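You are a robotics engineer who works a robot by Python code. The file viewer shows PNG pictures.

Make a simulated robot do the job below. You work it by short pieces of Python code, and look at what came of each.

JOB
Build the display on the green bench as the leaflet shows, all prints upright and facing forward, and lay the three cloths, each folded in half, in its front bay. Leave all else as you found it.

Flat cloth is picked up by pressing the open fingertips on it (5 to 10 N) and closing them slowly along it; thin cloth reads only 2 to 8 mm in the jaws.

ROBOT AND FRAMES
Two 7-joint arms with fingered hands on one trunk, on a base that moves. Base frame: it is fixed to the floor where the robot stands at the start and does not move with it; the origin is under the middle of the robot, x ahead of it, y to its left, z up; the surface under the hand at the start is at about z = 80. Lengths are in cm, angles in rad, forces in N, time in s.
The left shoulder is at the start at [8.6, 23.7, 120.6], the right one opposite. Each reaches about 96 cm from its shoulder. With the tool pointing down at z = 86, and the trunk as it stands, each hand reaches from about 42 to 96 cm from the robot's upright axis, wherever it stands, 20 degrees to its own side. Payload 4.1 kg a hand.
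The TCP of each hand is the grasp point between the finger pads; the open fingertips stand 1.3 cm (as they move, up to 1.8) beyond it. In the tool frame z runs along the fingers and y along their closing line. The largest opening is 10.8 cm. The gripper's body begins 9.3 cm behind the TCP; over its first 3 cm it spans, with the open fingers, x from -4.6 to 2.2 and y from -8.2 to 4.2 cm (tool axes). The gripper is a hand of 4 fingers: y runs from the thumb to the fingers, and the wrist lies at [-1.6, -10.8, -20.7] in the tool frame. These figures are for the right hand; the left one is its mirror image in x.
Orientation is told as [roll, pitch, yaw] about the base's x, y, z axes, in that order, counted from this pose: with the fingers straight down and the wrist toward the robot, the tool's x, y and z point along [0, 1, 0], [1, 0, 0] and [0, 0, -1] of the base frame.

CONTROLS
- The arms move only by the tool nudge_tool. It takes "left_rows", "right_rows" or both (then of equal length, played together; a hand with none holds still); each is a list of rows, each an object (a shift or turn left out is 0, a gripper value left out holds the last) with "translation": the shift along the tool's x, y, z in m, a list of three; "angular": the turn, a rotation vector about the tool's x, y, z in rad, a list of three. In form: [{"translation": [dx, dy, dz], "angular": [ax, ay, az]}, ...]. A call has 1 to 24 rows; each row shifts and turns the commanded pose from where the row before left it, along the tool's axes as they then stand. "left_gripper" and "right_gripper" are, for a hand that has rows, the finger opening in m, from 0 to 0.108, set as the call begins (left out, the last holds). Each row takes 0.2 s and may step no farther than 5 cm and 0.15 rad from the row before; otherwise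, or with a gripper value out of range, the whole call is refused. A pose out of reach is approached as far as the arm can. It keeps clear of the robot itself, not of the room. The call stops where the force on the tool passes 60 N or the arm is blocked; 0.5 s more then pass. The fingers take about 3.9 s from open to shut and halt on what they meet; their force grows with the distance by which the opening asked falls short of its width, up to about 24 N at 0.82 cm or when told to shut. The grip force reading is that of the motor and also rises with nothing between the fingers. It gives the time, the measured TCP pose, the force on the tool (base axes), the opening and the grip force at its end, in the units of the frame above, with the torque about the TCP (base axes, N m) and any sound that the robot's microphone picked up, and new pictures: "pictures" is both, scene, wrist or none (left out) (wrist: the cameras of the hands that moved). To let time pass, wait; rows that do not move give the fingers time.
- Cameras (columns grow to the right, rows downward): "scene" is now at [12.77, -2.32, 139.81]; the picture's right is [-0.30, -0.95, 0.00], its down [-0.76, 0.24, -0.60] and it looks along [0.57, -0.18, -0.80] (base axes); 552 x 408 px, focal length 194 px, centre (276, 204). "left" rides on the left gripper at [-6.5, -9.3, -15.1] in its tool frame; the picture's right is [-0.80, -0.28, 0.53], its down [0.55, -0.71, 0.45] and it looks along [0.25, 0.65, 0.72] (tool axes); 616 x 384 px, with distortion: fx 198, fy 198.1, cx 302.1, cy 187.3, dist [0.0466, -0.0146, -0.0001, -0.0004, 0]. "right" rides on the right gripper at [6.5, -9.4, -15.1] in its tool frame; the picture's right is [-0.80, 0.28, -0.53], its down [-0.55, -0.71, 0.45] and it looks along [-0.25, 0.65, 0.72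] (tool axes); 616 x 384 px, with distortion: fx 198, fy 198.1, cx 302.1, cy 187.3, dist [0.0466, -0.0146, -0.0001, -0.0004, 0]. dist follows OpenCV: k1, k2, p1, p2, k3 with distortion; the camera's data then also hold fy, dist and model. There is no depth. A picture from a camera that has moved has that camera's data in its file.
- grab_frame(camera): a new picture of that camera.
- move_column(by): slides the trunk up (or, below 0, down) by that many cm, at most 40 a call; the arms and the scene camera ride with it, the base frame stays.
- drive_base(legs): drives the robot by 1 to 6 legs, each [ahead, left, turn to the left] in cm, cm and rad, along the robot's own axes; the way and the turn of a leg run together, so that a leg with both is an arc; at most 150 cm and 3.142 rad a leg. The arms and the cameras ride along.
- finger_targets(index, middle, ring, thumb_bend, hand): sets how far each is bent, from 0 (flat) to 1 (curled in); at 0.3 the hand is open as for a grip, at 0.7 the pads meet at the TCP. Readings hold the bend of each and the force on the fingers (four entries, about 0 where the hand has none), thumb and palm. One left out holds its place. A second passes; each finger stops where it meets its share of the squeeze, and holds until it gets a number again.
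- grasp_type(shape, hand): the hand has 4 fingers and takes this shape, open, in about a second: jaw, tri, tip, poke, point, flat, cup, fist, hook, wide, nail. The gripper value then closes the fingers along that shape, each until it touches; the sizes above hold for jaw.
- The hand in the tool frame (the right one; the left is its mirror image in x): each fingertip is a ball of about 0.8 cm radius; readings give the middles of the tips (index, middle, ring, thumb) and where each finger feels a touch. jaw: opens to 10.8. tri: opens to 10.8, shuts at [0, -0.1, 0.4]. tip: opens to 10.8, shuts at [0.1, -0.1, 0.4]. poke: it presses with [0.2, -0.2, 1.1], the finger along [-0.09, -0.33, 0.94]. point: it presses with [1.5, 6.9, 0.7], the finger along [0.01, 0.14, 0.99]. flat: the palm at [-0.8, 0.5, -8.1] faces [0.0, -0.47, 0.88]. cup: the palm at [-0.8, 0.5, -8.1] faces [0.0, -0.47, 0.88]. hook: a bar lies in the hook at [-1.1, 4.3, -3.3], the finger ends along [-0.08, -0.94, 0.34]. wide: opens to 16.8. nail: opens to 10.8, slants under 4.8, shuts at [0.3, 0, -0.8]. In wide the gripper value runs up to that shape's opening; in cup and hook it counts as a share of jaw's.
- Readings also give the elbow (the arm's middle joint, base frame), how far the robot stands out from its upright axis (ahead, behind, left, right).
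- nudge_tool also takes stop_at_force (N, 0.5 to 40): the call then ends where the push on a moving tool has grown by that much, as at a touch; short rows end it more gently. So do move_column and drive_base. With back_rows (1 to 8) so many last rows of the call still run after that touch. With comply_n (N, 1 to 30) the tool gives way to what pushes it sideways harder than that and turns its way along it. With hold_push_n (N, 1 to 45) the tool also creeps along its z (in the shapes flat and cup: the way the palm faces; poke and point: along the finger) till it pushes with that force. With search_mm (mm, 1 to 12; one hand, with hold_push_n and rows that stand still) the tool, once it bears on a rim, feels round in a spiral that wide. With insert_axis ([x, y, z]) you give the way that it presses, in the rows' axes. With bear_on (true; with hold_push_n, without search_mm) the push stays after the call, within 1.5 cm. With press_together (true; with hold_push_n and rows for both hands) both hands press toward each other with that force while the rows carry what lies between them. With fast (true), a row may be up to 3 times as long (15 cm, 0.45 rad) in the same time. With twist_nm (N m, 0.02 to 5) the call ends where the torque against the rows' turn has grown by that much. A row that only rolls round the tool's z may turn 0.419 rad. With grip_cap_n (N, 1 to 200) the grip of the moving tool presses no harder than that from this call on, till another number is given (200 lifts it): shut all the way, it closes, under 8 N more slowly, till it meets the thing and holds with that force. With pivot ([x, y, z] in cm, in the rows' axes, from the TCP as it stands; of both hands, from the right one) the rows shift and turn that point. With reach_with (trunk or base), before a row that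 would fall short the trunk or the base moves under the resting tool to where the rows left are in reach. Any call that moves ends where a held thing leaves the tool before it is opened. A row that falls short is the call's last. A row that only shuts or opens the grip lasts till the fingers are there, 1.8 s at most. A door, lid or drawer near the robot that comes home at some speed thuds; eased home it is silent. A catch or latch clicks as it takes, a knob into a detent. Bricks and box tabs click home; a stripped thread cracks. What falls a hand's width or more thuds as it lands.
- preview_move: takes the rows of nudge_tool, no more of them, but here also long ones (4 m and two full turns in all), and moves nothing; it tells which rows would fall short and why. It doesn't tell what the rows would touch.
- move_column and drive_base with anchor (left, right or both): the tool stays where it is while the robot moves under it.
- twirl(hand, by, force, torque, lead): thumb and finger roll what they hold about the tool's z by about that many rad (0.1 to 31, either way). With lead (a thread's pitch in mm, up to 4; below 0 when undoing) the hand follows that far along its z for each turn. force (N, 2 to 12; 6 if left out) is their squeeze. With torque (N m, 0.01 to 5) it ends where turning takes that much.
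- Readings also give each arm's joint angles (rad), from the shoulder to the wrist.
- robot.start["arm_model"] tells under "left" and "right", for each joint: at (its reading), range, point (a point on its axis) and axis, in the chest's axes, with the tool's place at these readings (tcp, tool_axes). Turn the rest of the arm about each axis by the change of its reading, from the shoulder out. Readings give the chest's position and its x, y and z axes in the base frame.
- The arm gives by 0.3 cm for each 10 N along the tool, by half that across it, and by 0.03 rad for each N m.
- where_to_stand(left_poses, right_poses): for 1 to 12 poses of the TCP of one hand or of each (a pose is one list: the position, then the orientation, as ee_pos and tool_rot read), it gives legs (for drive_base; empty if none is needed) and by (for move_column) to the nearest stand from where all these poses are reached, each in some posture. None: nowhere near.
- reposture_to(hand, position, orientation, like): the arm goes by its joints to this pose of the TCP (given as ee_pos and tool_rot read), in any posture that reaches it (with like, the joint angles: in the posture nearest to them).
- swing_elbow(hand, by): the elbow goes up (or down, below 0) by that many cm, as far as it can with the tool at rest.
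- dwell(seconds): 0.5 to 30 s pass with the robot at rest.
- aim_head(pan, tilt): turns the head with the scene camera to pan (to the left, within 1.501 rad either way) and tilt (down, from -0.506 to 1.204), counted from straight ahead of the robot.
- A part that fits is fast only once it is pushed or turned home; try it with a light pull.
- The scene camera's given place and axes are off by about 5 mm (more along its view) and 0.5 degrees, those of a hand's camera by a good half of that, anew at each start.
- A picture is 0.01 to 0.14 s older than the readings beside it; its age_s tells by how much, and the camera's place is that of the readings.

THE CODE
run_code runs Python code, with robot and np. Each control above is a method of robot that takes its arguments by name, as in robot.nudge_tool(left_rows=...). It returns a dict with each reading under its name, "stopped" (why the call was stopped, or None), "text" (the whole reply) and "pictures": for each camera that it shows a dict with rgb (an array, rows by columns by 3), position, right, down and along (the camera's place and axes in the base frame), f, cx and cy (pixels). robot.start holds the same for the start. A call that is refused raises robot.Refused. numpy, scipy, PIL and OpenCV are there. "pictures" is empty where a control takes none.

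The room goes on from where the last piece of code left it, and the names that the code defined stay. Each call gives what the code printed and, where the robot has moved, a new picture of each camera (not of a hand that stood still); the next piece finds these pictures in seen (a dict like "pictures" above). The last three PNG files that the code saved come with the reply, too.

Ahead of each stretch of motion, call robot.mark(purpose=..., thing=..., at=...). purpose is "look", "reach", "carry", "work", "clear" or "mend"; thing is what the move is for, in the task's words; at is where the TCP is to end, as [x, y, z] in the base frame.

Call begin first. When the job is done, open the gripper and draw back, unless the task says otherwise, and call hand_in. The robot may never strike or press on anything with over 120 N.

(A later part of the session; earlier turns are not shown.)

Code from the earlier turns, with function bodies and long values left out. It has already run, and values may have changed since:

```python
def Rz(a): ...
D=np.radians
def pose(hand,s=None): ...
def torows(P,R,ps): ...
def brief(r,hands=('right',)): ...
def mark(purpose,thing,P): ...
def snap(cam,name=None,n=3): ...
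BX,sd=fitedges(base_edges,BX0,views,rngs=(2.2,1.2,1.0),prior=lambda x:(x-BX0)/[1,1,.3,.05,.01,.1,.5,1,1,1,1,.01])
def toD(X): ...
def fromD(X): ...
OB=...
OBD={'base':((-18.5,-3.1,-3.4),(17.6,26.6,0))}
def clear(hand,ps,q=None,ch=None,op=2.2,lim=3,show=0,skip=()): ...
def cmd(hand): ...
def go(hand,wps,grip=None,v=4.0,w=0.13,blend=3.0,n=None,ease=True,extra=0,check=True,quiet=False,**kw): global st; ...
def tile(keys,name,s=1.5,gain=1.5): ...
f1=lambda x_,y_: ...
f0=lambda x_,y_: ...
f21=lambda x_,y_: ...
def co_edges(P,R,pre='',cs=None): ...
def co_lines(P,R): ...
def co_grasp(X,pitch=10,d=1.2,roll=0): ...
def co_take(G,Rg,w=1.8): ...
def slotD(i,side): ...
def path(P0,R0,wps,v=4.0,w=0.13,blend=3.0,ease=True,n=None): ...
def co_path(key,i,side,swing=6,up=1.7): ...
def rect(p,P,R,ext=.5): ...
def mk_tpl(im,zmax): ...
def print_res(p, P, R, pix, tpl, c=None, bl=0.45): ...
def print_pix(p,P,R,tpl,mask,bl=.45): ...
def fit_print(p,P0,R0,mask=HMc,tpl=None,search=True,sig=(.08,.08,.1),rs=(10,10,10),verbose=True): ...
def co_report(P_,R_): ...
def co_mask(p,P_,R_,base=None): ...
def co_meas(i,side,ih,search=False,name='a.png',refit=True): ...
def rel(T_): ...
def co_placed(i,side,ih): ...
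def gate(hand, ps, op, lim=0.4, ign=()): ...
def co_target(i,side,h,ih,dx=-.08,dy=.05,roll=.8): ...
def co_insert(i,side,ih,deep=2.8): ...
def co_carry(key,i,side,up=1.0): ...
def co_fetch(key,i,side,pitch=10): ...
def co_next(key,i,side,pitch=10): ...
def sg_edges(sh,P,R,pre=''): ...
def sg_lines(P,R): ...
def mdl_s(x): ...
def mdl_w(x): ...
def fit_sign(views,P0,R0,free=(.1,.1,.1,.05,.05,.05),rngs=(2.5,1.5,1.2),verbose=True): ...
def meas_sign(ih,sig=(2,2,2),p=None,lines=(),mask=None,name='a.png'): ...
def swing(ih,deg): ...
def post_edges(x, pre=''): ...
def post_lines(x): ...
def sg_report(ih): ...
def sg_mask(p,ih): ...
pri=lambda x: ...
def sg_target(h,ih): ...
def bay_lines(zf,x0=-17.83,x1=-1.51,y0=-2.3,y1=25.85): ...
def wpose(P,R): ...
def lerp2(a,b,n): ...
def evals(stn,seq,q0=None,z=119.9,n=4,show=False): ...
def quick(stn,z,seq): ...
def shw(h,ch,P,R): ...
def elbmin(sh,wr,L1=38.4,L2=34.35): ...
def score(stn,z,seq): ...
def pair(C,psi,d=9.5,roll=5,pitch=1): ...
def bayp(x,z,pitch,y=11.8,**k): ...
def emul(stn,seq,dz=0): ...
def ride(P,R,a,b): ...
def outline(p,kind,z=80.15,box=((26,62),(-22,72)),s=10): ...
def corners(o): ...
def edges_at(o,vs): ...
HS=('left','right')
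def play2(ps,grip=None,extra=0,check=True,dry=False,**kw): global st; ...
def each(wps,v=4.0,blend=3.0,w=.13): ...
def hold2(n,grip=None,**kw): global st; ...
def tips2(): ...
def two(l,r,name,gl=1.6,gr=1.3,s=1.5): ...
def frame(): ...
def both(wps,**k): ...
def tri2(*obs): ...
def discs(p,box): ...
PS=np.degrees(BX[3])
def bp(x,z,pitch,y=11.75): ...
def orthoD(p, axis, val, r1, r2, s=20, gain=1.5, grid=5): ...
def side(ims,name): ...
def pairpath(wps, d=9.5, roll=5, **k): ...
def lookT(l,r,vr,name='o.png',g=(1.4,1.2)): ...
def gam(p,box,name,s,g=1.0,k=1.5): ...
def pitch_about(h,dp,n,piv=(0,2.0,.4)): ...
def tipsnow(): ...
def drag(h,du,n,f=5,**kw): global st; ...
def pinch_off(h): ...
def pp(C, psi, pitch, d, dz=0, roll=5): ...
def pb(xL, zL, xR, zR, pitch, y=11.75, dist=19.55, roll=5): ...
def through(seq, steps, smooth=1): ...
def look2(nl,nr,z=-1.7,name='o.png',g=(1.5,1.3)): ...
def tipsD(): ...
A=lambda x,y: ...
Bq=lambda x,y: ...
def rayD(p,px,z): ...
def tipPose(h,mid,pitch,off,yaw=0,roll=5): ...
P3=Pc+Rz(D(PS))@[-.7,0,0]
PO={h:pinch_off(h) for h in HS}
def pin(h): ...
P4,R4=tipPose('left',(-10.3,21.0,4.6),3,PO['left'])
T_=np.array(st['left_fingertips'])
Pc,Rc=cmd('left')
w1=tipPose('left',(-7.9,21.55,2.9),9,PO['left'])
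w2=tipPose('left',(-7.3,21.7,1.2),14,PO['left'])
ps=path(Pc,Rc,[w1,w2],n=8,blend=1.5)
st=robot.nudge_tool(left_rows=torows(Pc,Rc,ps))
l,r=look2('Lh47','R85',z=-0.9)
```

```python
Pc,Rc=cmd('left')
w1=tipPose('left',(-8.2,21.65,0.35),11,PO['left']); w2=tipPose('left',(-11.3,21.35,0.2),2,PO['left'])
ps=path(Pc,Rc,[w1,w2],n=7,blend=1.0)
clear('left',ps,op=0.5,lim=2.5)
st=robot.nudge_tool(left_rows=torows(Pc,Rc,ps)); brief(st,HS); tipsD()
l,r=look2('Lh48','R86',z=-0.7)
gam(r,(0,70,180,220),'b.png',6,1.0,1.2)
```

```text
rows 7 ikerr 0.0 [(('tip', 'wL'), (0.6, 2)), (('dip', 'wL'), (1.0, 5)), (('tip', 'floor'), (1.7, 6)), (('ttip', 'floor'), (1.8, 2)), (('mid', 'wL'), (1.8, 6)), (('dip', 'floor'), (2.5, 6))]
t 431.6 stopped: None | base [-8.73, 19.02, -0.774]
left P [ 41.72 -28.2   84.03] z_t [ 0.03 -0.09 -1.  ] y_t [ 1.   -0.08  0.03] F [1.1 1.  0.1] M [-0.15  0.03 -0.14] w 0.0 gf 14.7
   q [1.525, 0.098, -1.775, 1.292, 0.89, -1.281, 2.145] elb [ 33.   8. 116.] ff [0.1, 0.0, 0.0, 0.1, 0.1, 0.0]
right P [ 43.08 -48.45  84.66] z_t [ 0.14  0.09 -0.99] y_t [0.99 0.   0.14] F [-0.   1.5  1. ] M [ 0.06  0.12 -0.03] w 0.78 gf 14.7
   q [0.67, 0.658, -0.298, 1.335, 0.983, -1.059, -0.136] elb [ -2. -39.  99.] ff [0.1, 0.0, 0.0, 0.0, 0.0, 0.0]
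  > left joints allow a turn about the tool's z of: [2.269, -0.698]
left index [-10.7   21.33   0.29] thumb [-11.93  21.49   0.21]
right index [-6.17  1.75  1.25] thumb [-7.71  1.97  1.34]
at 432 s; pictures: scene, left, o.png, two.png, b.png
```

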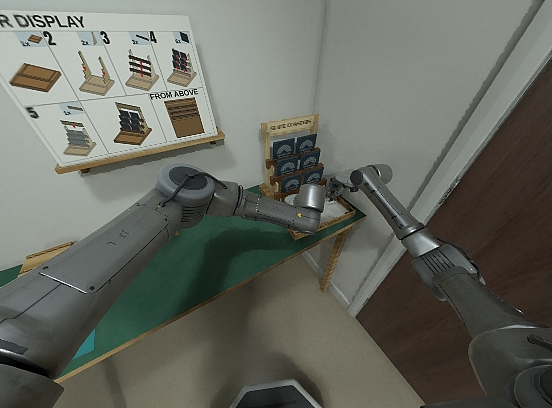

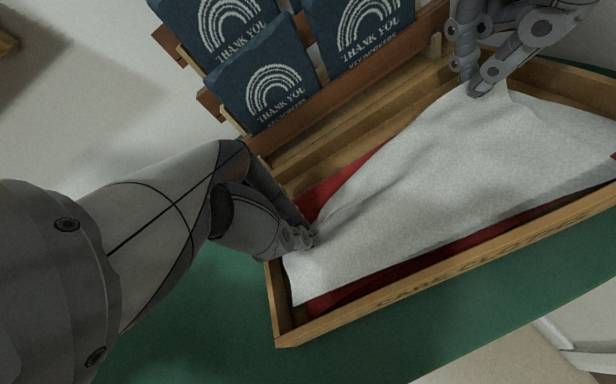

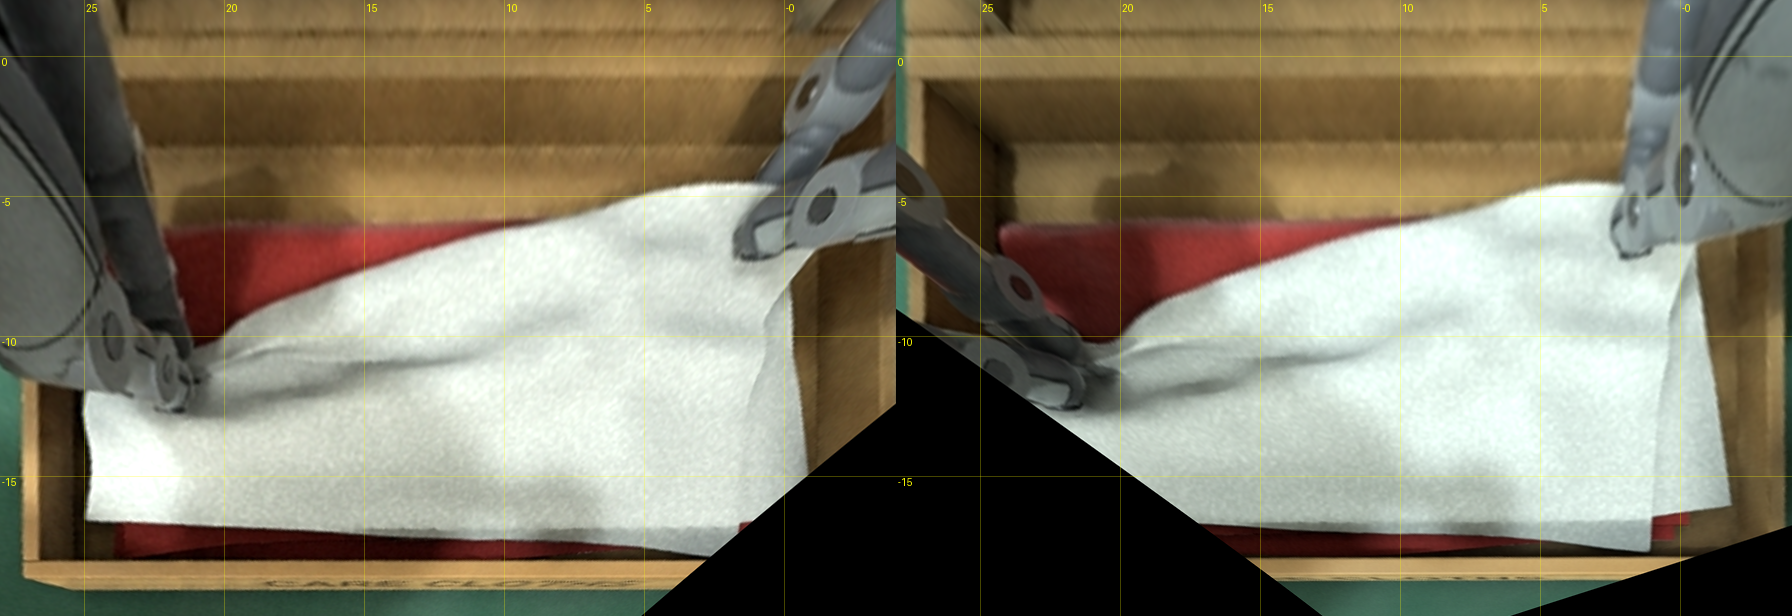

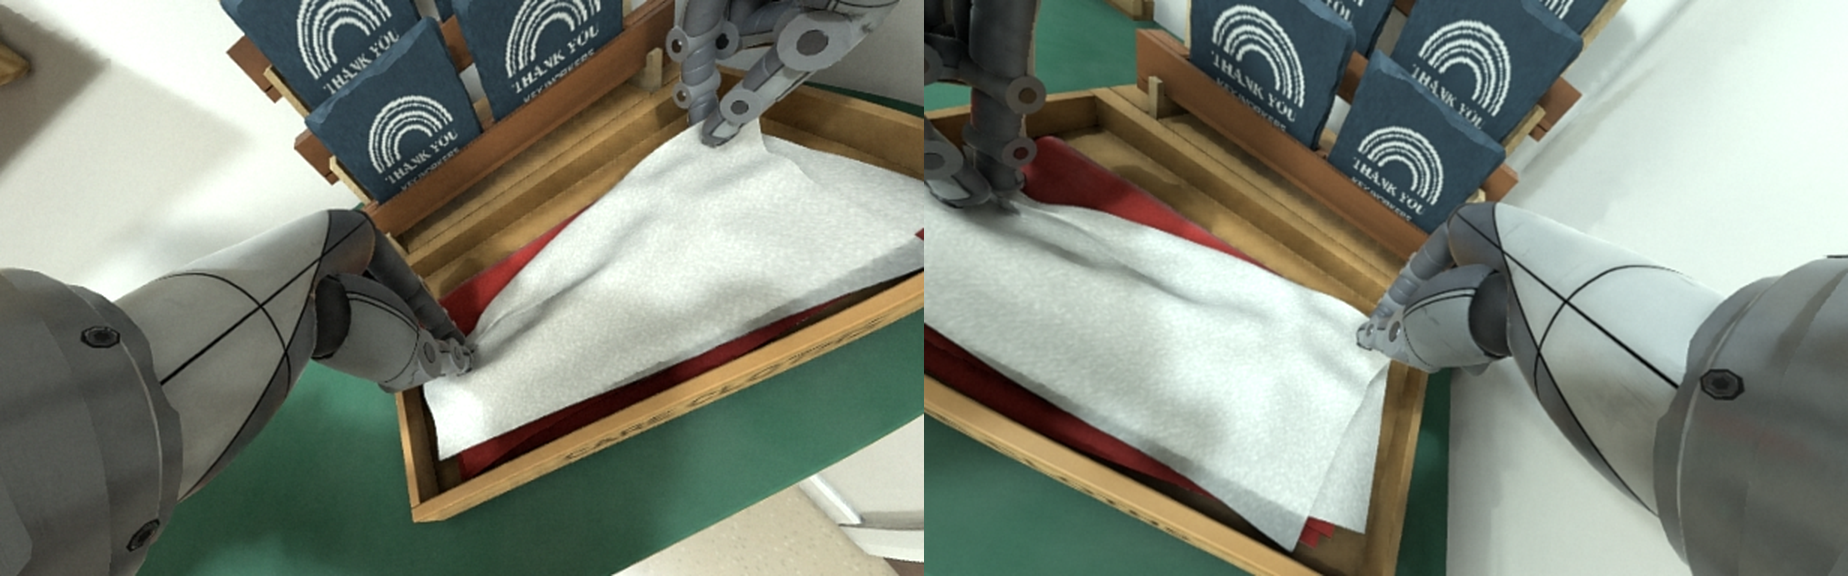

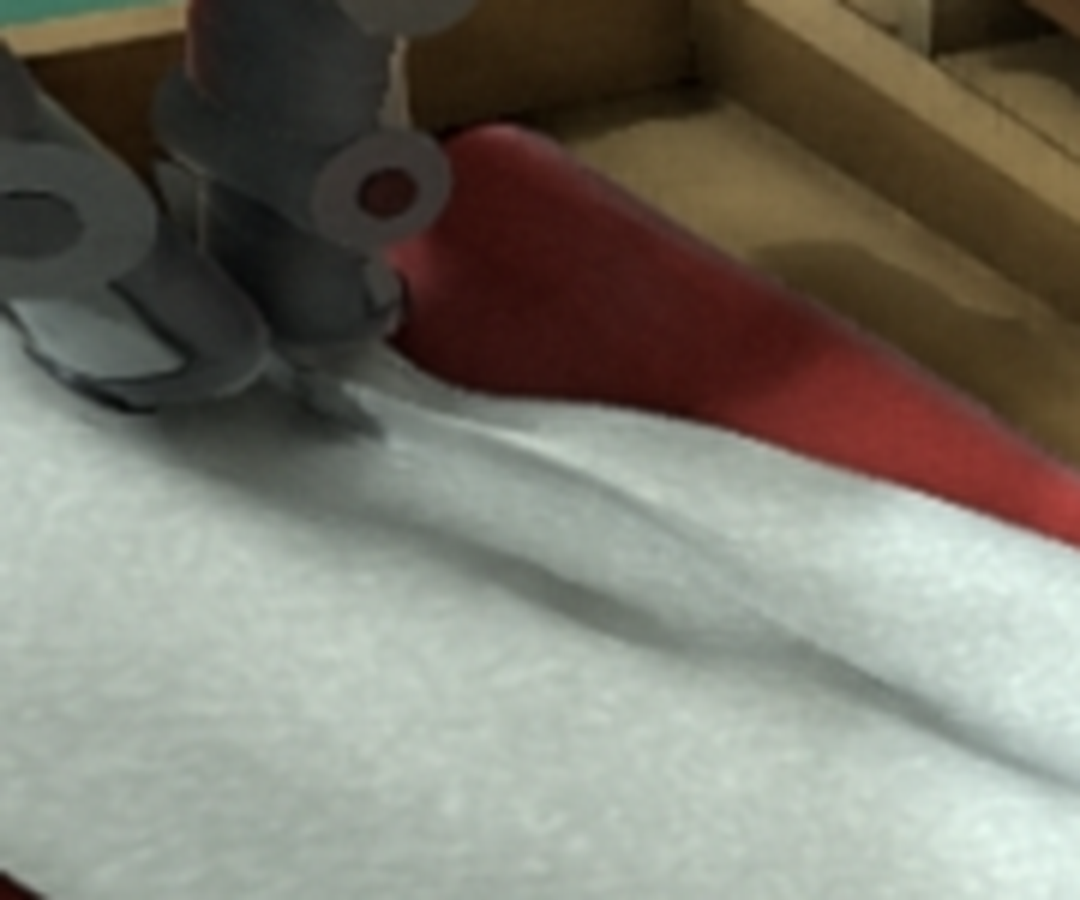

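```python
PO={h:pinch_off(h) for h in HS}
print({h:pin(h).round(2) for h in HS})
seq=[pb(-12.2,5.0,-10.0,4.2,4,y=11.6,dist=19.75),pb(-14.0,11.0,-14.0,8.6,3,y=11.6,dist=19.75)]
ps=through(seq,[5,6])
for h in HS: clear(h,ps[h],op=.5,lim=2.5)
mark('mend','white cloth',seq[-1]['left'][0])
play2(ps); tipsD()
l,r=look2('Lh49','R87',z=-1.5)
```

```text
{'left': array([-11.32,  21.41,   0.25]), 'right': array([-6.94,  1.86,  1.29])}
rows 13 ikerr 0.0 [(('tip', 'wL'), (0.8, 0)), (('dip', 'wL'), (1.2, 0)), (('tip', 'floor'), (2.0, 0)), (('mid', 'wL'), (2.0, 0)), (('ttip', 'floor'), (2.1, 0))]
rows 13 ikerr 0.0 [(('tip', 'wR'), (0.9, 0)), (('dip', 'wR'), (1.7, 0))]
rows 13 max step 1.0 cm 0.01 rad every row is in reach
t 434.8 stopped: None | base [-8.73, 19.02, -0.774]
left P [ 39.03 -27.94  94.81] z_t [ 0.05 -0.09 -0.99] y_t [ 1.   -0.07  0.06] F [-1.3  0.6  0.1] M [-0.1  -0.19 -0.17] w 0.0 gf 15.0
   q [1.684, 0.183, -1.663, 1.501, 0.997, -1.443, 2.171] elb [ 34.   9. 124.] ff [0.0, 0.0, 0.1, 0.0, 0.1, 0.1]
right P [ 35.97 -47.83  92.08] z_t [ 0.06  0.09 -0.99] y_t [ 1.   -0.07  0.06] F [-0.5  0.9  0.6] M [ 0.09 -0.08  0.  ] w 0.59 gf 14.3
   q [0.586, 0.784, -0.216, 1.67, 0.958, -1.312, 0.115] elb [ -7. -41. 100.] ff [0.1, 0.0, 0.0, 0.0, 0.0, 0.1]
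  > left joints allow a turn about the tool's z of: [1.396, -0.873]
  > right joints allow a turn about the tool's z of: [0.698, -1.571]
left index [-13.4   21.38  11.08] thumb [-14.63  21.52  10.97]
right index [-13.3    1.67   8.5 ] thumb [-14.66   2.01   8.75]
at 435 s; pictures: scene, right, left, o.png, two.png
```

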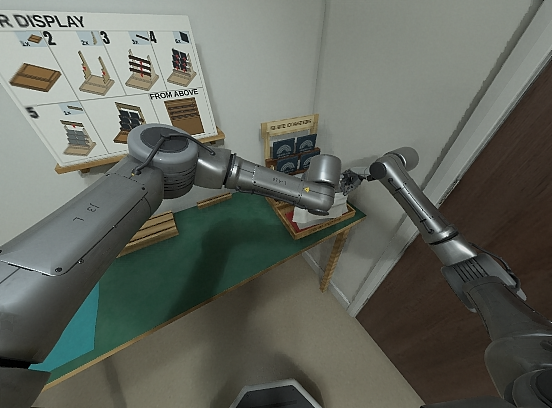

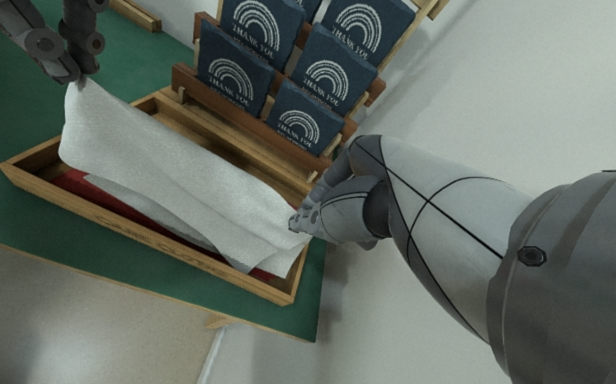

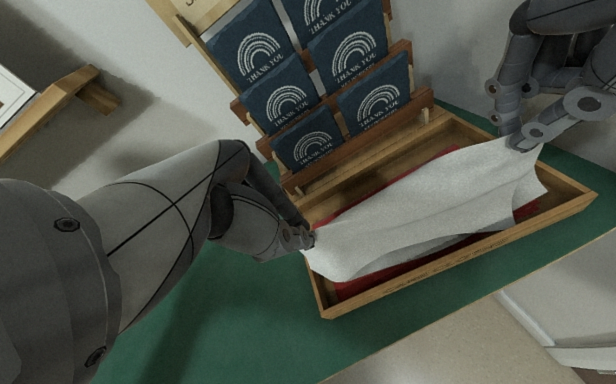

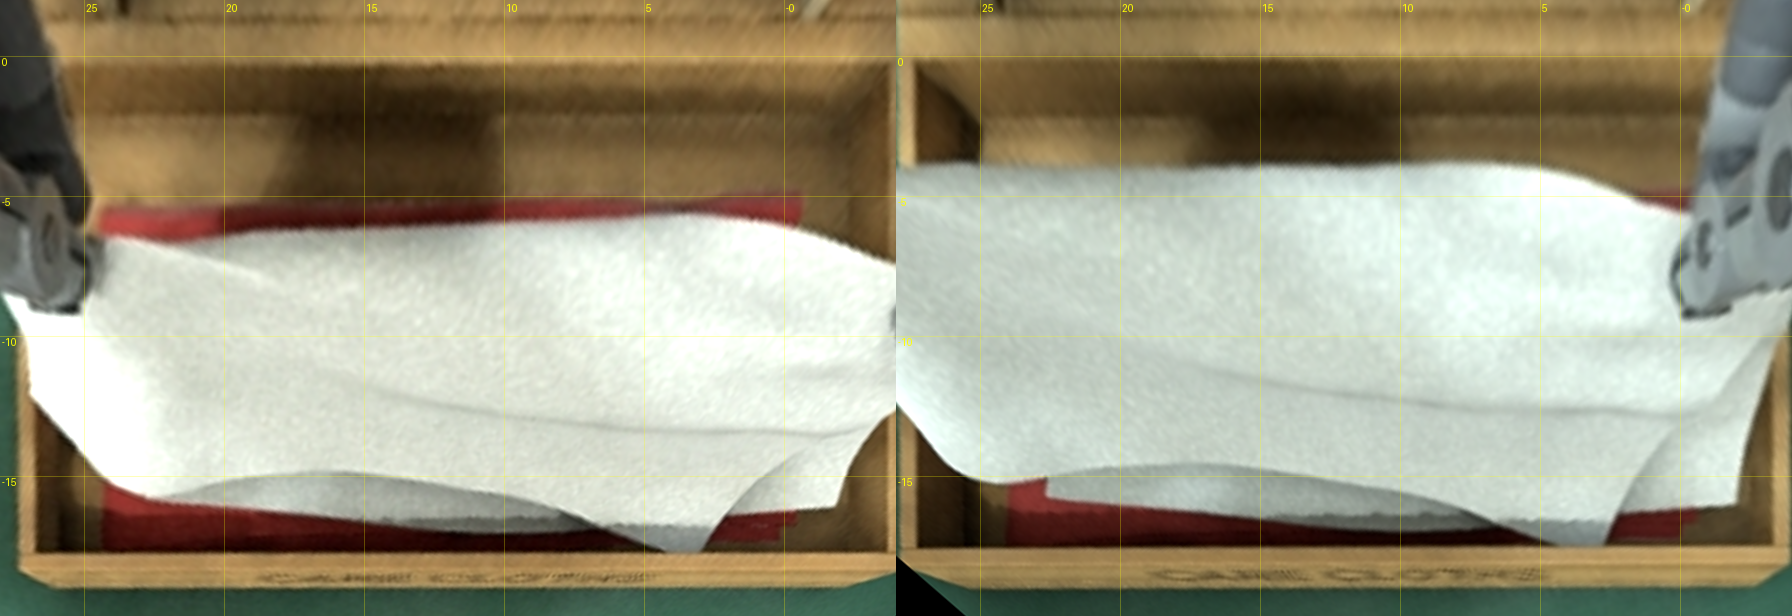

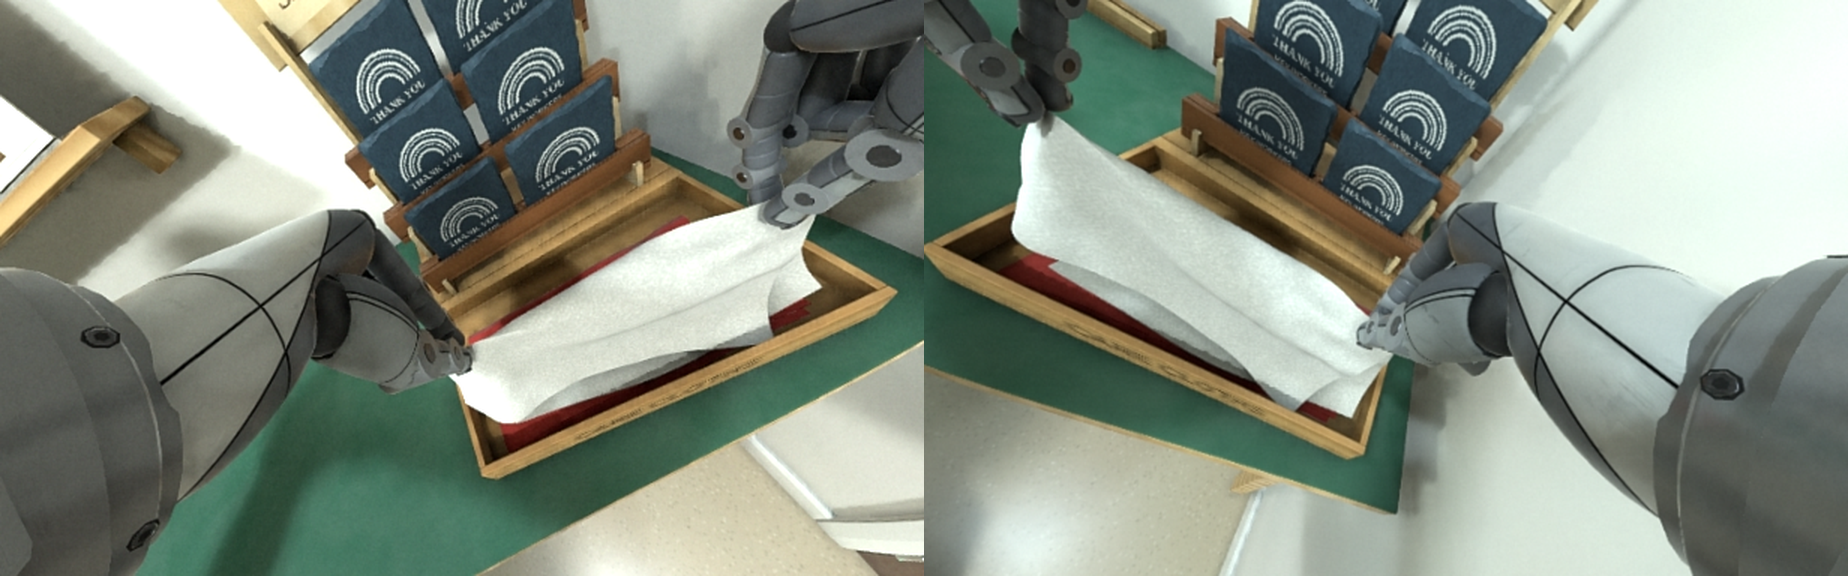

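```python
PO={h:pinch_off(h) for h in HS}
seq=[pb(-15.8,14.7,-15.8,11.1,3,y=11.4,dist=19.85)]
ps=through(seq,[4])
play2(ps,extra=2); tipsD()
l,r=look2('Lh50','R88',z=-1.0)
```

```text
rows 8 max step 1.0 cm 0.00 rad every row is in reach
t 437.1 stopped: None | base [-8.73, 19.02, -0.774]
left P [ 37.24 -28.1   98.47] z_t [ 0.05 -0.09 -0.99] y_t [ 0.99 -0.08  0.05] F [-0.4 -0.1 -1.2] M [ 0.04 -0.06 -0.17] w 0.0 gf 15.2
   q [1.747, 0.199, -1.623, 1.555, 1.052, -1.485, 2.176] elb [ 34.   9. 126.] ff [0.0, 0.1, 0.1, 0.1, 0.0, 0.0]
right P [ 34.16 -47.83  94.62] z_t [ 0.06  0.09 -0.99] y_t [ 1.   -0.07  0.06] F [-0.5  1.2 -0.2] M [ 0.09 -0.17 -0.13] w 0.59 gf 15.0
   q [0.576, 0.826, -0.18, 1.744, 0.995, -1.365, 0.147] elb [ -9. -42. 100.] ff [0.1, 0.0, 0.0, 0.1, 0.1, 0.1]
  > left_mean force: [-0.47, 0.11, -1.23]
  > right_mean force: [0.18, 1.31, -0.12]
  > left joints allow a turn about the tool's z of: [1.396, -0.873]
  > right joints allow a turn about the tool's z of: [0.698, -1.92]
left index [-15.17  21.08  14.74] thumb [-16.41  21.24  14.63]
right index [-15.11   1.54  11.04] thumb [-16.51   1.85  11.2 ]
at 437 s; pictures: scene, right, left, o.png, two.png
```

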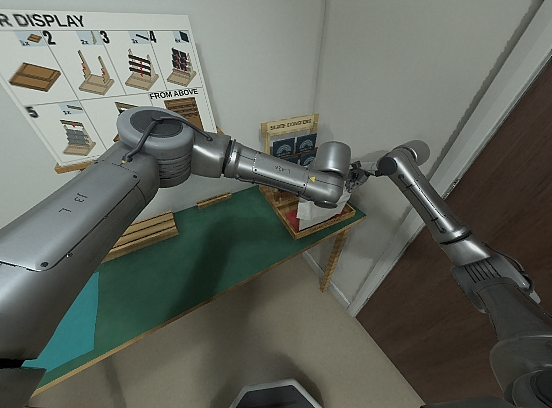

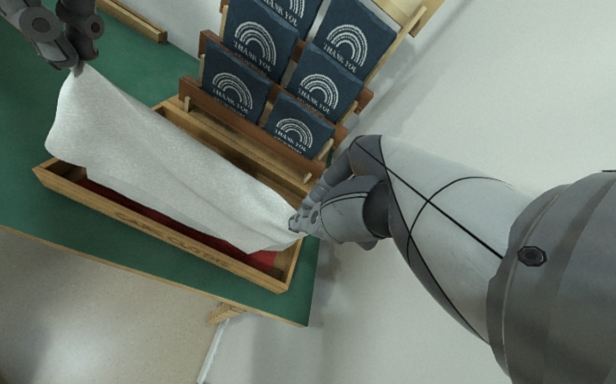

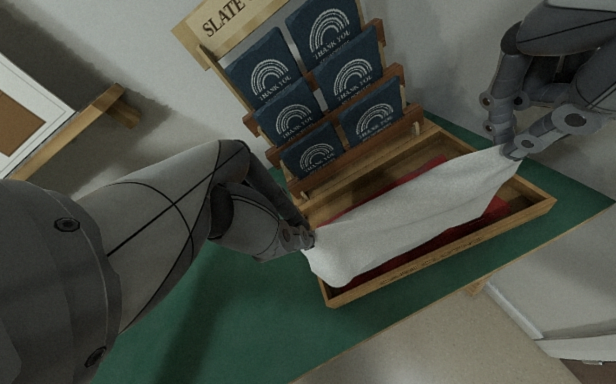

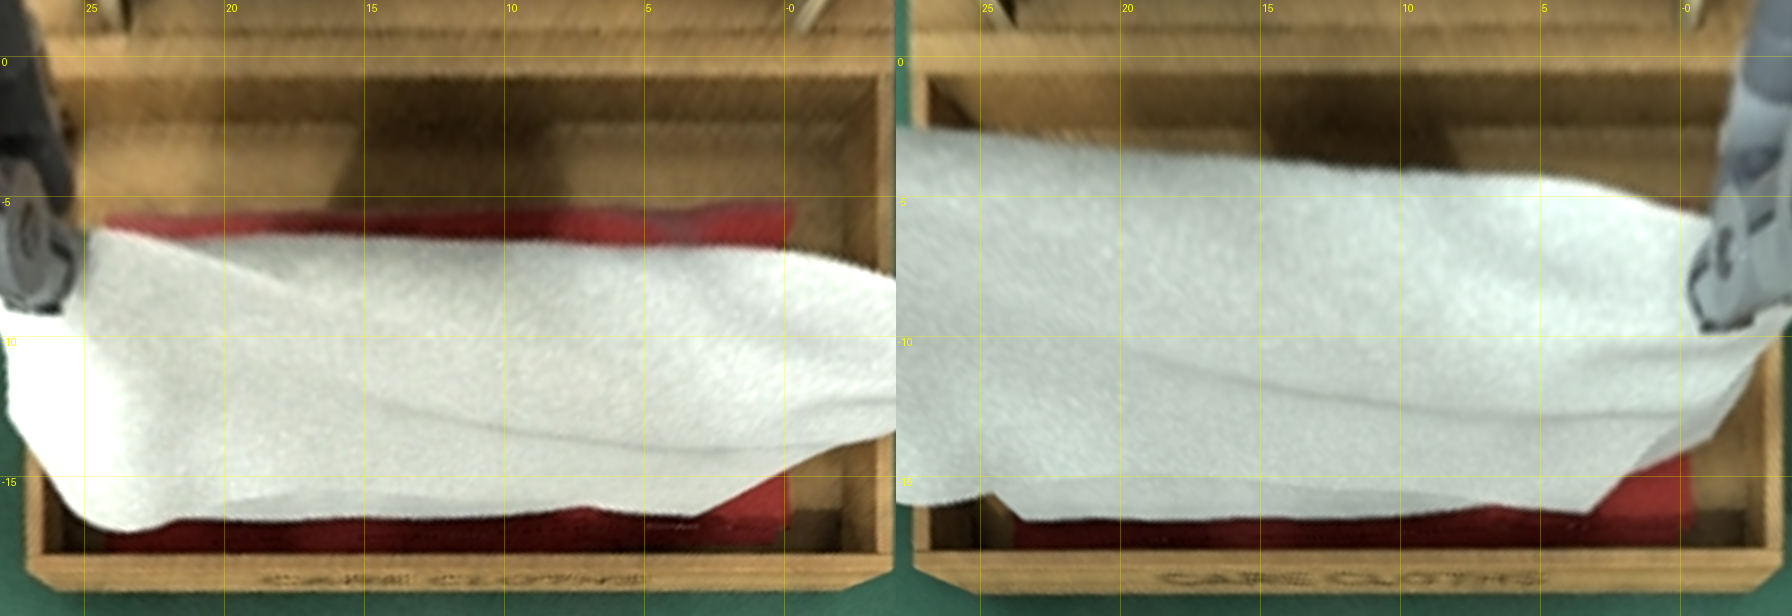

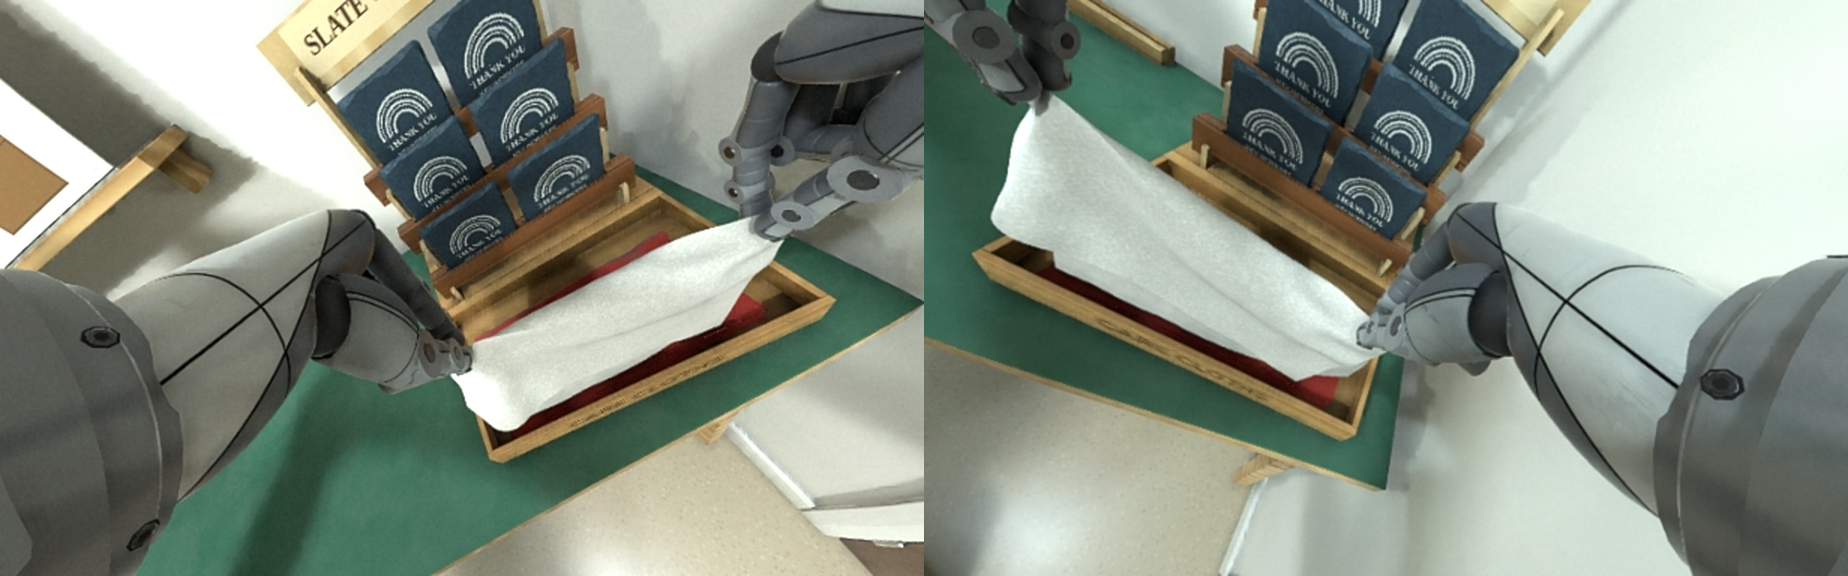

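```python
PO={h:pinch_off(h) for h in HS}; print(PO, BX, OB.keys(), OBD.keys())
ZB=80-BX[2]; YB=46
seq=[pb(-17.0,17.0,-17.0,13.4,3,y=14.5,dist=19.85),pb(-20.5,16.6,-20.5,13.0,3,y=YB-4,dist=19.85),pb(-20.5,ZB+15.6,-20.5,ZB+12.1,3,y=YB,dist=19.85)]
ps=through(seq,[2,9,3])
for h in HS: clear(h,ps[h],op=.5,lim=4,show=4)
play2(ps,dry=True)
print(fromD([-20.5,YB,ZB]),fromD([-8,YB,ZB]))
```

```text
{'left': array([-0.16, -0.23,  0.42]), 'right': array([0.22, 1.31, 0.24])} [ 51.13 -50.59  83.36  -0.08  16.3    0.73  23.58  17.58   2.95  -1.51 -18.53   0.7 ] dict_keys(['table', 'wall', 'rwall', 'shelf', 'leaflet', 'leaflet2', 'brk1', 'brk2', 'siderack', 'crack', 'holder']) dict_keys(['sRa', 'sRb', 'sRc', 'sRd', 'sLa', 'sLb', 'sLc', 'sLd', 'rail1', 'rail2', 'rail3', 'c0R', 'c0L', 'c1R', 'c1L', 'c2R', 'c2L', 'sign', 'floor', 'front', 'wR', 'wL', 'back'])
3 [ 36.1 -21.8 100.7] [ 1.75  0.36 -1.6   1.82  1.05 -1.55  2.26] elb [ 36.  14. 128.] err 0.0
7 [ 35.5  -9.5 100.6] [ 1.71  0.63 -1.64  2.23  0.99 -1.62  2.39] elb [ 40.  24. 130.] err 0.0
11 [ 35.    2.3 100. ] [ 1.61  0.85 -1.63  2.41  0.95 -1.63  2.32] elb [ 41.  33. 128.] err 3.5
15 [35.2  6.8 96. ] [ 1.41  0.92 -1.62  2.41  0.77 -1.63  2.23] elb [ 41.  37. 122.] err 5.4
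rows 16 ikerr 5.4 []
3 [ 33.1 -41.6  96.9] [ 0.56  0.81 -0.2   1.93  0.93 -1.45  0.32] elb [ -9. -42.  99.] err 0.0
7 [ 32.4 -29.3  96.7] [ 0.56  0.69 -0.35  2.19  0.75 -1.58  0.58] elb [ -6. -39.  96.] err 0.0
11 [ 31.9 -17.5  96.2] [ 0.61  0.53 -0.57  2.33  0.54 -1.73  0.79] elb [ -2. -34.  94.] err 0.0
15 [ 32.1 -13.   92.2] [ 0.57  0.46 -0.71  2.3   0.39 -1.7   0.84] elb [ -2. -32.  92.] err 0.0
rows 16 ikerr 0.0 []
rows 16 max step 3.1 cm 0.00 rad left hand would fall short: row 12, 13, 14, 15 (row 12: joint 4, 6 at its end (1 is at the shoulder); short by 0.7 cm and 0.0 rad; another posture of the arm reaches the last pose; with reach_with the robot looks for a place from which the rows are in reach)
[34.22 -3.15 80.  ] [46.69 -4.11 80.  ]
at 437 s; pictures: scene
```

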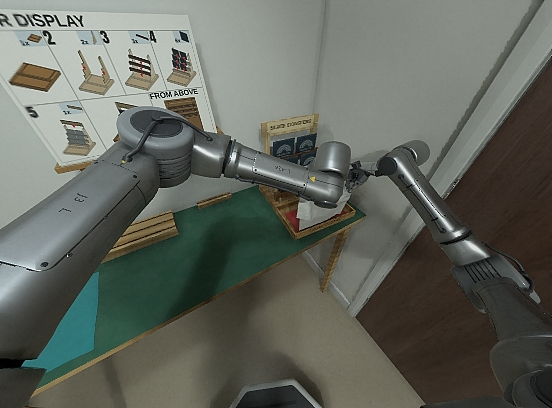

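```python
YB=45.5; X0=-14
seq=[pb(-16.3,17.0,-16.3,13.4,3,y=14.5,dist=19.85),pb(X0-.3,16.6,X0-.3,13.0,3,y=YB-4,dist=19.85),pb(X0,ZB+15.4,X0,ZB+11.9,3,y=YB,dist=19.85),
     pb(X0+12.3,ZB+3.4,X0+9.8,ZB+2.6,6,y=YB,dist=19.85)]
ps=through(seq,[2,9,3,8])
for h in HS: clear(h,ps[h],op=2,lim=5,show=4)
play2(ps,dry=True)
print(fromD([X0,YB,ZB]),fromD([X0+12.3,YB,ZB])); print(OB)
```

```text
3 [ 37.4 -21.9 100.7] [ 1.75  0.37 -1.61  1.8   1.05 -1.53  2.23] elb [ 37.  14. 128.] err 0.0
7 [ 39.2 -10.1 100.6] [ 1.7   0.66 -1.65  2.15  0.97 -1.55  2.3 ] elb [ 40.  25. 129.] err 0.0
11 [ 41.    1.4 100. ] [ 1.63  0.96 -1.71  2.4   0.84 -1.51  2.27] elb [ 40.  37. 130.] err 0.0
15 [43.2  5.7 94.3] [ 1.49  1.04 -1.8   2.39  0.62 -1.43  2.25] elb [ 40.  41. 126.] err 0.0
19 [49.3  5.2 88.4] [ 1.39  1.   -1.85  2.16  0.48 -1.26  2.18] elb [ 41.  41. 122.] err 0.0
23 [53.9  4.9 83.8] [ 1.32  0.96 -1.87  1.96  0.4  -1.11  2.14] elb [ 41.  40. 119.] err 0.0
rows 24 ikerr 0.0 [(('ttip', 'table'), (2.5, 23)), (('tip', 'table'), (2.8, 23)), (('dip', 'table'), (3.8, 23)), (('tIP', 'table'), (4.1, 23)), (('mid', 'table'), (4.9, 23))]
3 [ 34.4 -41.7  96.9] [ 0.59  0.79 -0.22  1.89  0.93 -1.45  0.31] elb [ -7. -42. 100.] err 0.0
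7 [ 36.2 -29.8  96.7] [ 0.63  0.65 -0.38  2.07  0.74 -1.55  0.55] elb [ -3. -38.  97.] err 0.0
11 [ 37.9 -18.4  96.1] [ 0.69  0.49 -0.57  2.13  0.55 -1.65  0.73] elb [  2. -34.  95.] err 0.0
15 [ 39.8 -14.1  90.9] [ 0.65  0.4  -0.69  2.04  0.4  -1.56  0.77] elb [  2. -30.  93.] err 0.0
19 [ 44.6 -14.5  86.2] [ 0.66  0.35 -0.74  1.82  0.32 -1.38  0.75] elb [  3. -29.  92.] err 0.0
23 [ 48.3 -14.8  82.7] [ 0.68  0.3  -0.76  1.63  0.28 -1.23  0.75] elb [  4. -27.  92.] err 0.0
rows 24 ikerr 0.0 [(('ttip', 'table'), (1.4, 23)), (('tip', 'table'), (1.6, 23)), (('dip', 'table'), (2.6, 23)), (('tIP', 'table'), (2.9, 23)), (('mid', 'table'), (3.8, 23)), (('wrist', 'rwall'), (4.7, 0)), (('pip', 'table'), (4.8, 23)), (('pip', 'wL'), (4.9, 23)), (('pip', 'back'), (4.9, 23)), (('mid', 'wL'), (4.9, 23))]
rows 24 max step 3.0 cm 0.01 rad every row is in reach
[40.67 -4.15 80.  ] [52.93 -5.09 80.  ]
{'table': ((29.5, -57.6, 76), (74.6, 74, 80)), 'wall': ((76.6, -200, 0), (99, 200, 250)), 'rwall': ((-200, -99, 0), (99, -60, 250)), 'shelf': ((64, -11, 112.3), (77, 35.5, 116)), 'leaflet': ((64.5, -9, 114), (77, 34, 125)), 'leaflet2': ((68, -9, 125), (77, 34, 150)), 'brk1': ((69.5, -8, 107.5), (77, -4, 112)), 'brk2': ((69.5, 28.5, 107.5), (77, 32.5, 112)), 'siderack': ((63.35, 48.9, 80), (72.2, 61.2, 84.35)), 'crack': ((60.5, 15.4, 80), (73, 41.7, 83.45)), 'holder': ((71.35, -10.9, 80), (74.3, 5, 82.5))}
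at 437 s; pictures: scene
```

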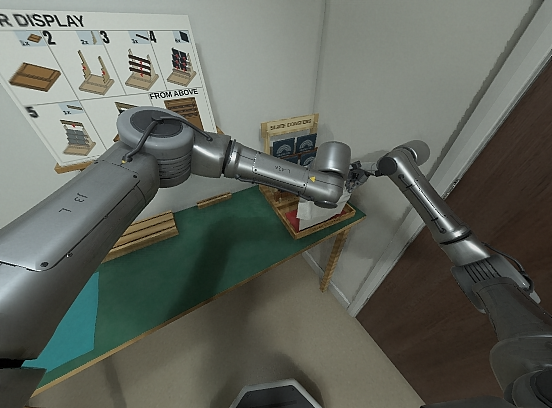

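```python
seq=[pb(-16.3,17.0,-16.3,13.4,3,y=14.5,dist=19.85),pb(X0-.6,16.4,X0-.6,12.8,3,y=YB-4,dist=19.85),pb(X0-.5,ZB+16.2,X0-.5,ZB+12.7,3,y=YB,dist=19.85)]
ps=through(seq,[3,11,3]); mark('mend','white cloth',seq[-1]['left'][0]); play2(ps)
assert not st['stopped']
seq=[pb(X0+12.3,ZB+3.6,X0+9.8,ZB+2.8,6,y=YB,dist=19.85)]
ps=through(seq,[12]); mark('mend','white cloth',seq[-1]['left'][0]); play2(ps); tipsD()
def lookB(nl,nr,z=None,g=(1.4,1.2)):
    l=snap('left',nl); r=snap('right',nr); z=ZB+.5 if z is None else z
    side([orthoD(l,'z',z,(-18,4),(YB-16,YB+16),s=28,gain=g[0]),orthoD(r,'z',z,(-18,4),(YB-16,YB+16),s=28,gain=g[1])],'o.png'); two(l,r,'two.png',gl=g[0],gr=g[1]); return l,r
l,r=lookB('Lh51','R89')
```

```text
rows 19 max step 2.5 cm 0.00 rad every row is in reach
t 442.2 stopped: None | base [-8.73, 19.02, -0.774]
left P [41.15  5.9  96.66] z_t [ 0.05 -0.09 -0.99] y_t [ 0.99 -0.08  0.05] F [-1.  -1.6 -0.9] M [ 0.16 -0.46  0.18] w 0.0 gf 14.6
   q [1.541, 1.045, -1.775, 2.471, 0.688, -1.504, 2.283] elb [ 40.  41. 127.] ff [0.0, 0.0, 0.1, 0.0, 0.0, 0.0]
right P [ 38.04 -13.97  92.83] z_t [ 0.06  0.09 -0.99] y_t [ 1.   -0.07  0.05] F [0.9 1.1 0.9] M [ 0.19  0.18 -0.09] w 0.59 gf 14.9
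   q [0.658, 0.422, -0.67, 2.126, 0.447, -1.632, 0.782] elb [  2. -31.  93.] ff [0.0, 0.0, 0.0, 0.0, 0.0, 0.0]
  > left joints allow a turn about the tool's z of: [1.745, -0.873]
  > right joints allow a turn about the tool's z of: [0.698, -4.014]
rows 14 max step 1.5 cm 0.01 rad every row is in reach
t 446.2 stopped: None | base [-8.73, 19.02, -0.774]
left P [53.88  4.96 83.99] z_t [ 0.09 -0.1  -0.99] y_t [ 0.98 -0.14  0.11] F [-1.9  0.9  0.7] M [ 0.01 -0.41  0.01] w 0.0 gf 15.4
   q [1.319, 0.958, -1.855, 1.974, 0.396, -1.138, 2.136] elb [ 41.  40. 119.] ff [0.1, 0.1, 0.0, 0.0, 0.0, 0.0]
right P [ 48.32 -14.75  82.91] z_t [ 0.12  0.07 -0.99] y_t [ 0.98 -0.14  0.11] F [-1.  -0.3  0.8] M [ 0.2  -0.06  0.07] w 0.59 gf 15.0
   q [0.668, 0.302, -0.75, 1.66, 0.272, -1.241, 0.754] elb [  4. -27.  92.] ff [0.0, 0.1, 0.1, 0.1, 0.0, 0.0]
  > left joints allow a turn about the tool's z of: [6.283, -1.571]
  > right joints allow a turn about the tool's z of: [0.873, -2.269]
left index [-1.11 55.3   0.28] thumb [-2.33 55.53  0.11]
right index [-3.52 35.46 -0.57] thumb [-4.9  35.87 -0.48]
at 446 s; pictures: scene, right, left, o.png, two.png
```

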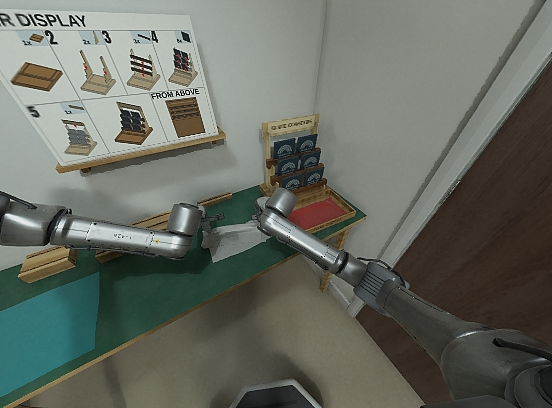

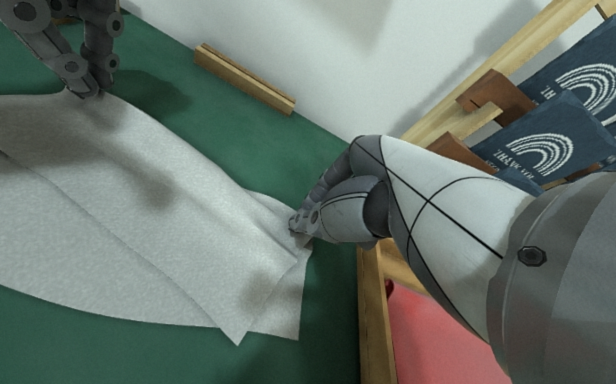

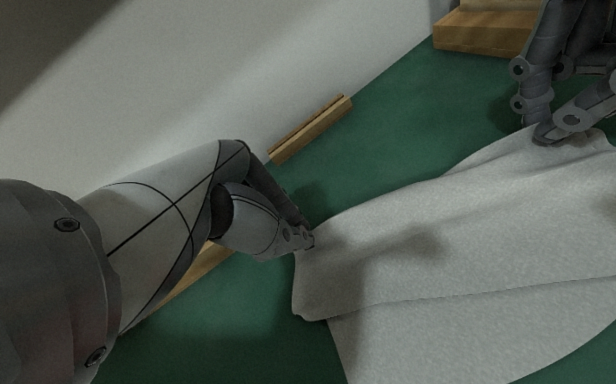

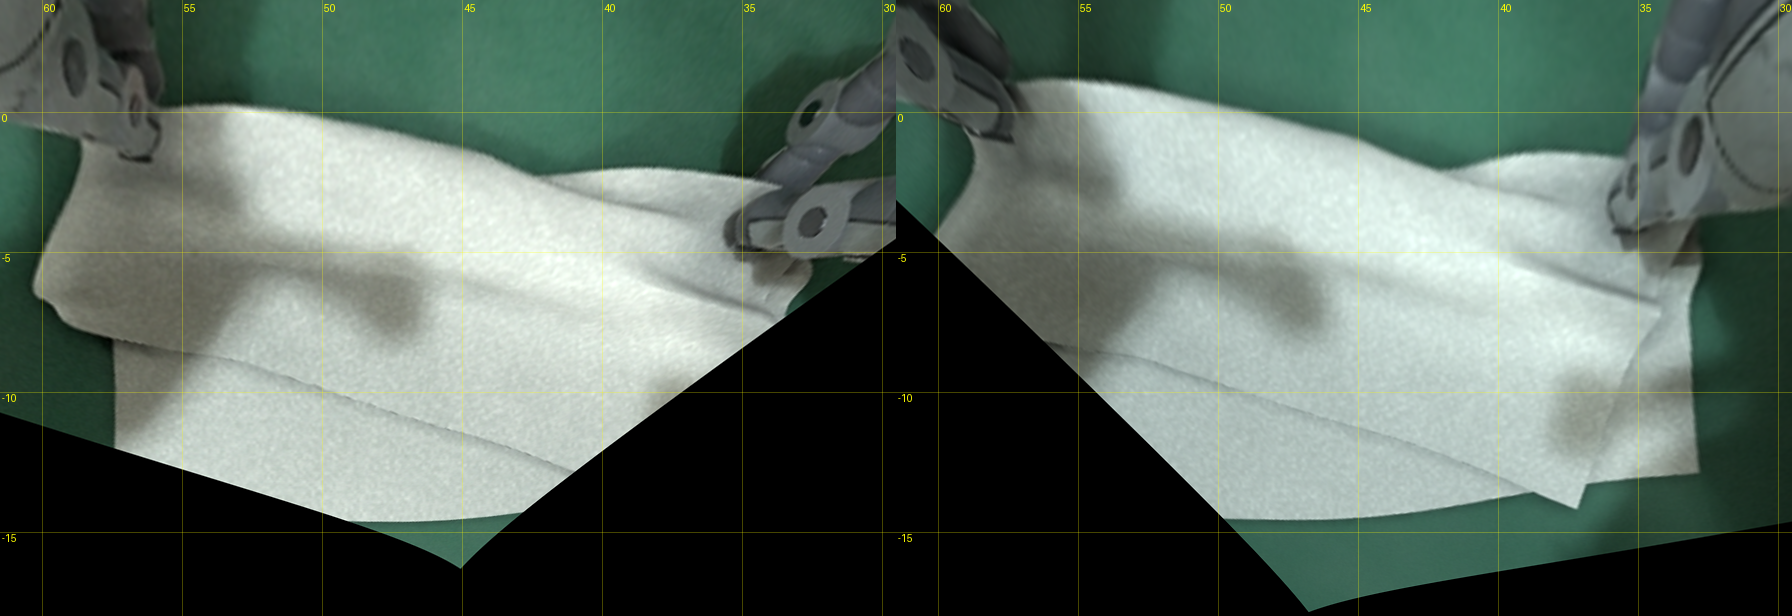

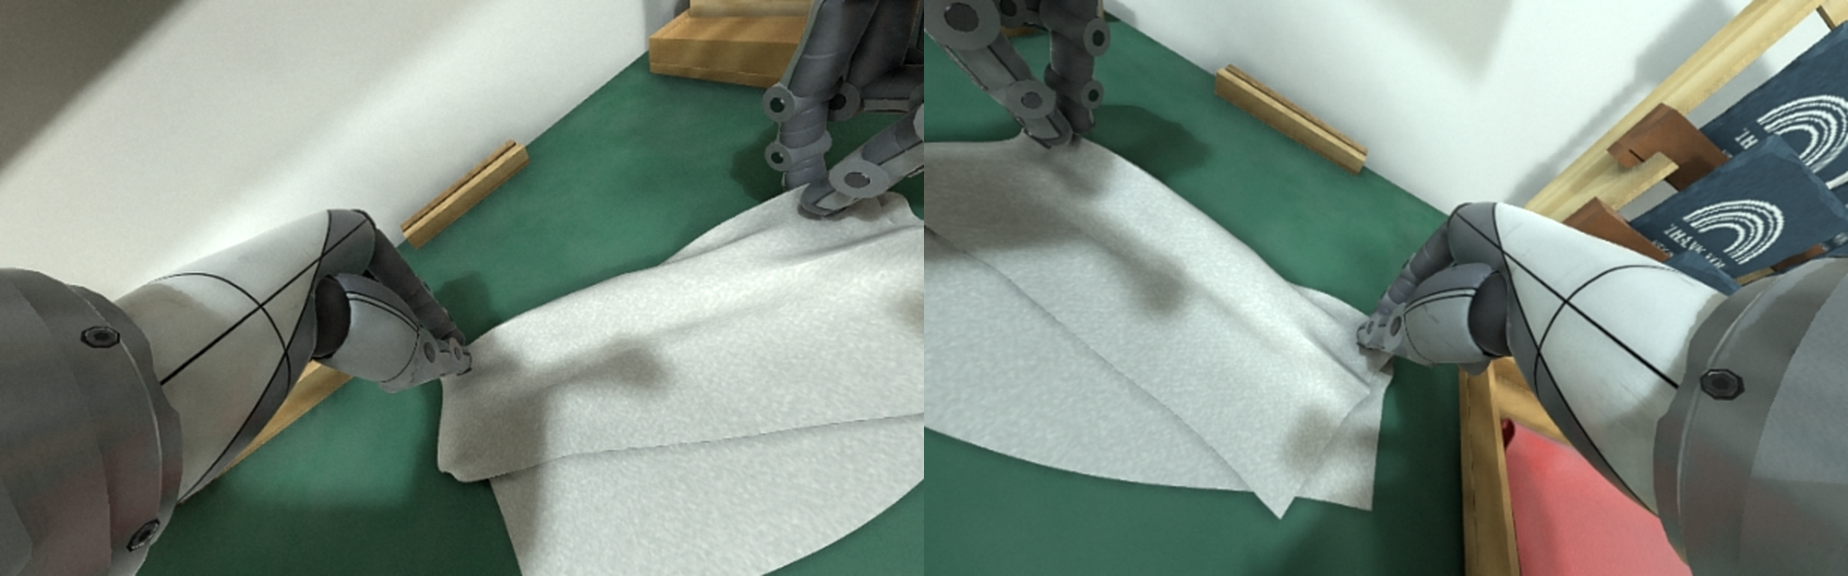

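```python
s=snap('scene','S_w2',n=6)
side([orthoD(s,'z',ZB+.3,(-19,4),(YB-16,YB+18),s=28,gain=1.4)],'o.png')
gam(l,(260,200,420,384),'a.png',5,1.0,1.7)
gam(s,(180,195,300,275),'b.png',9,1.0,1.5)
```

```text
at 446 s; pictures: o.png, a.png, b.png
```

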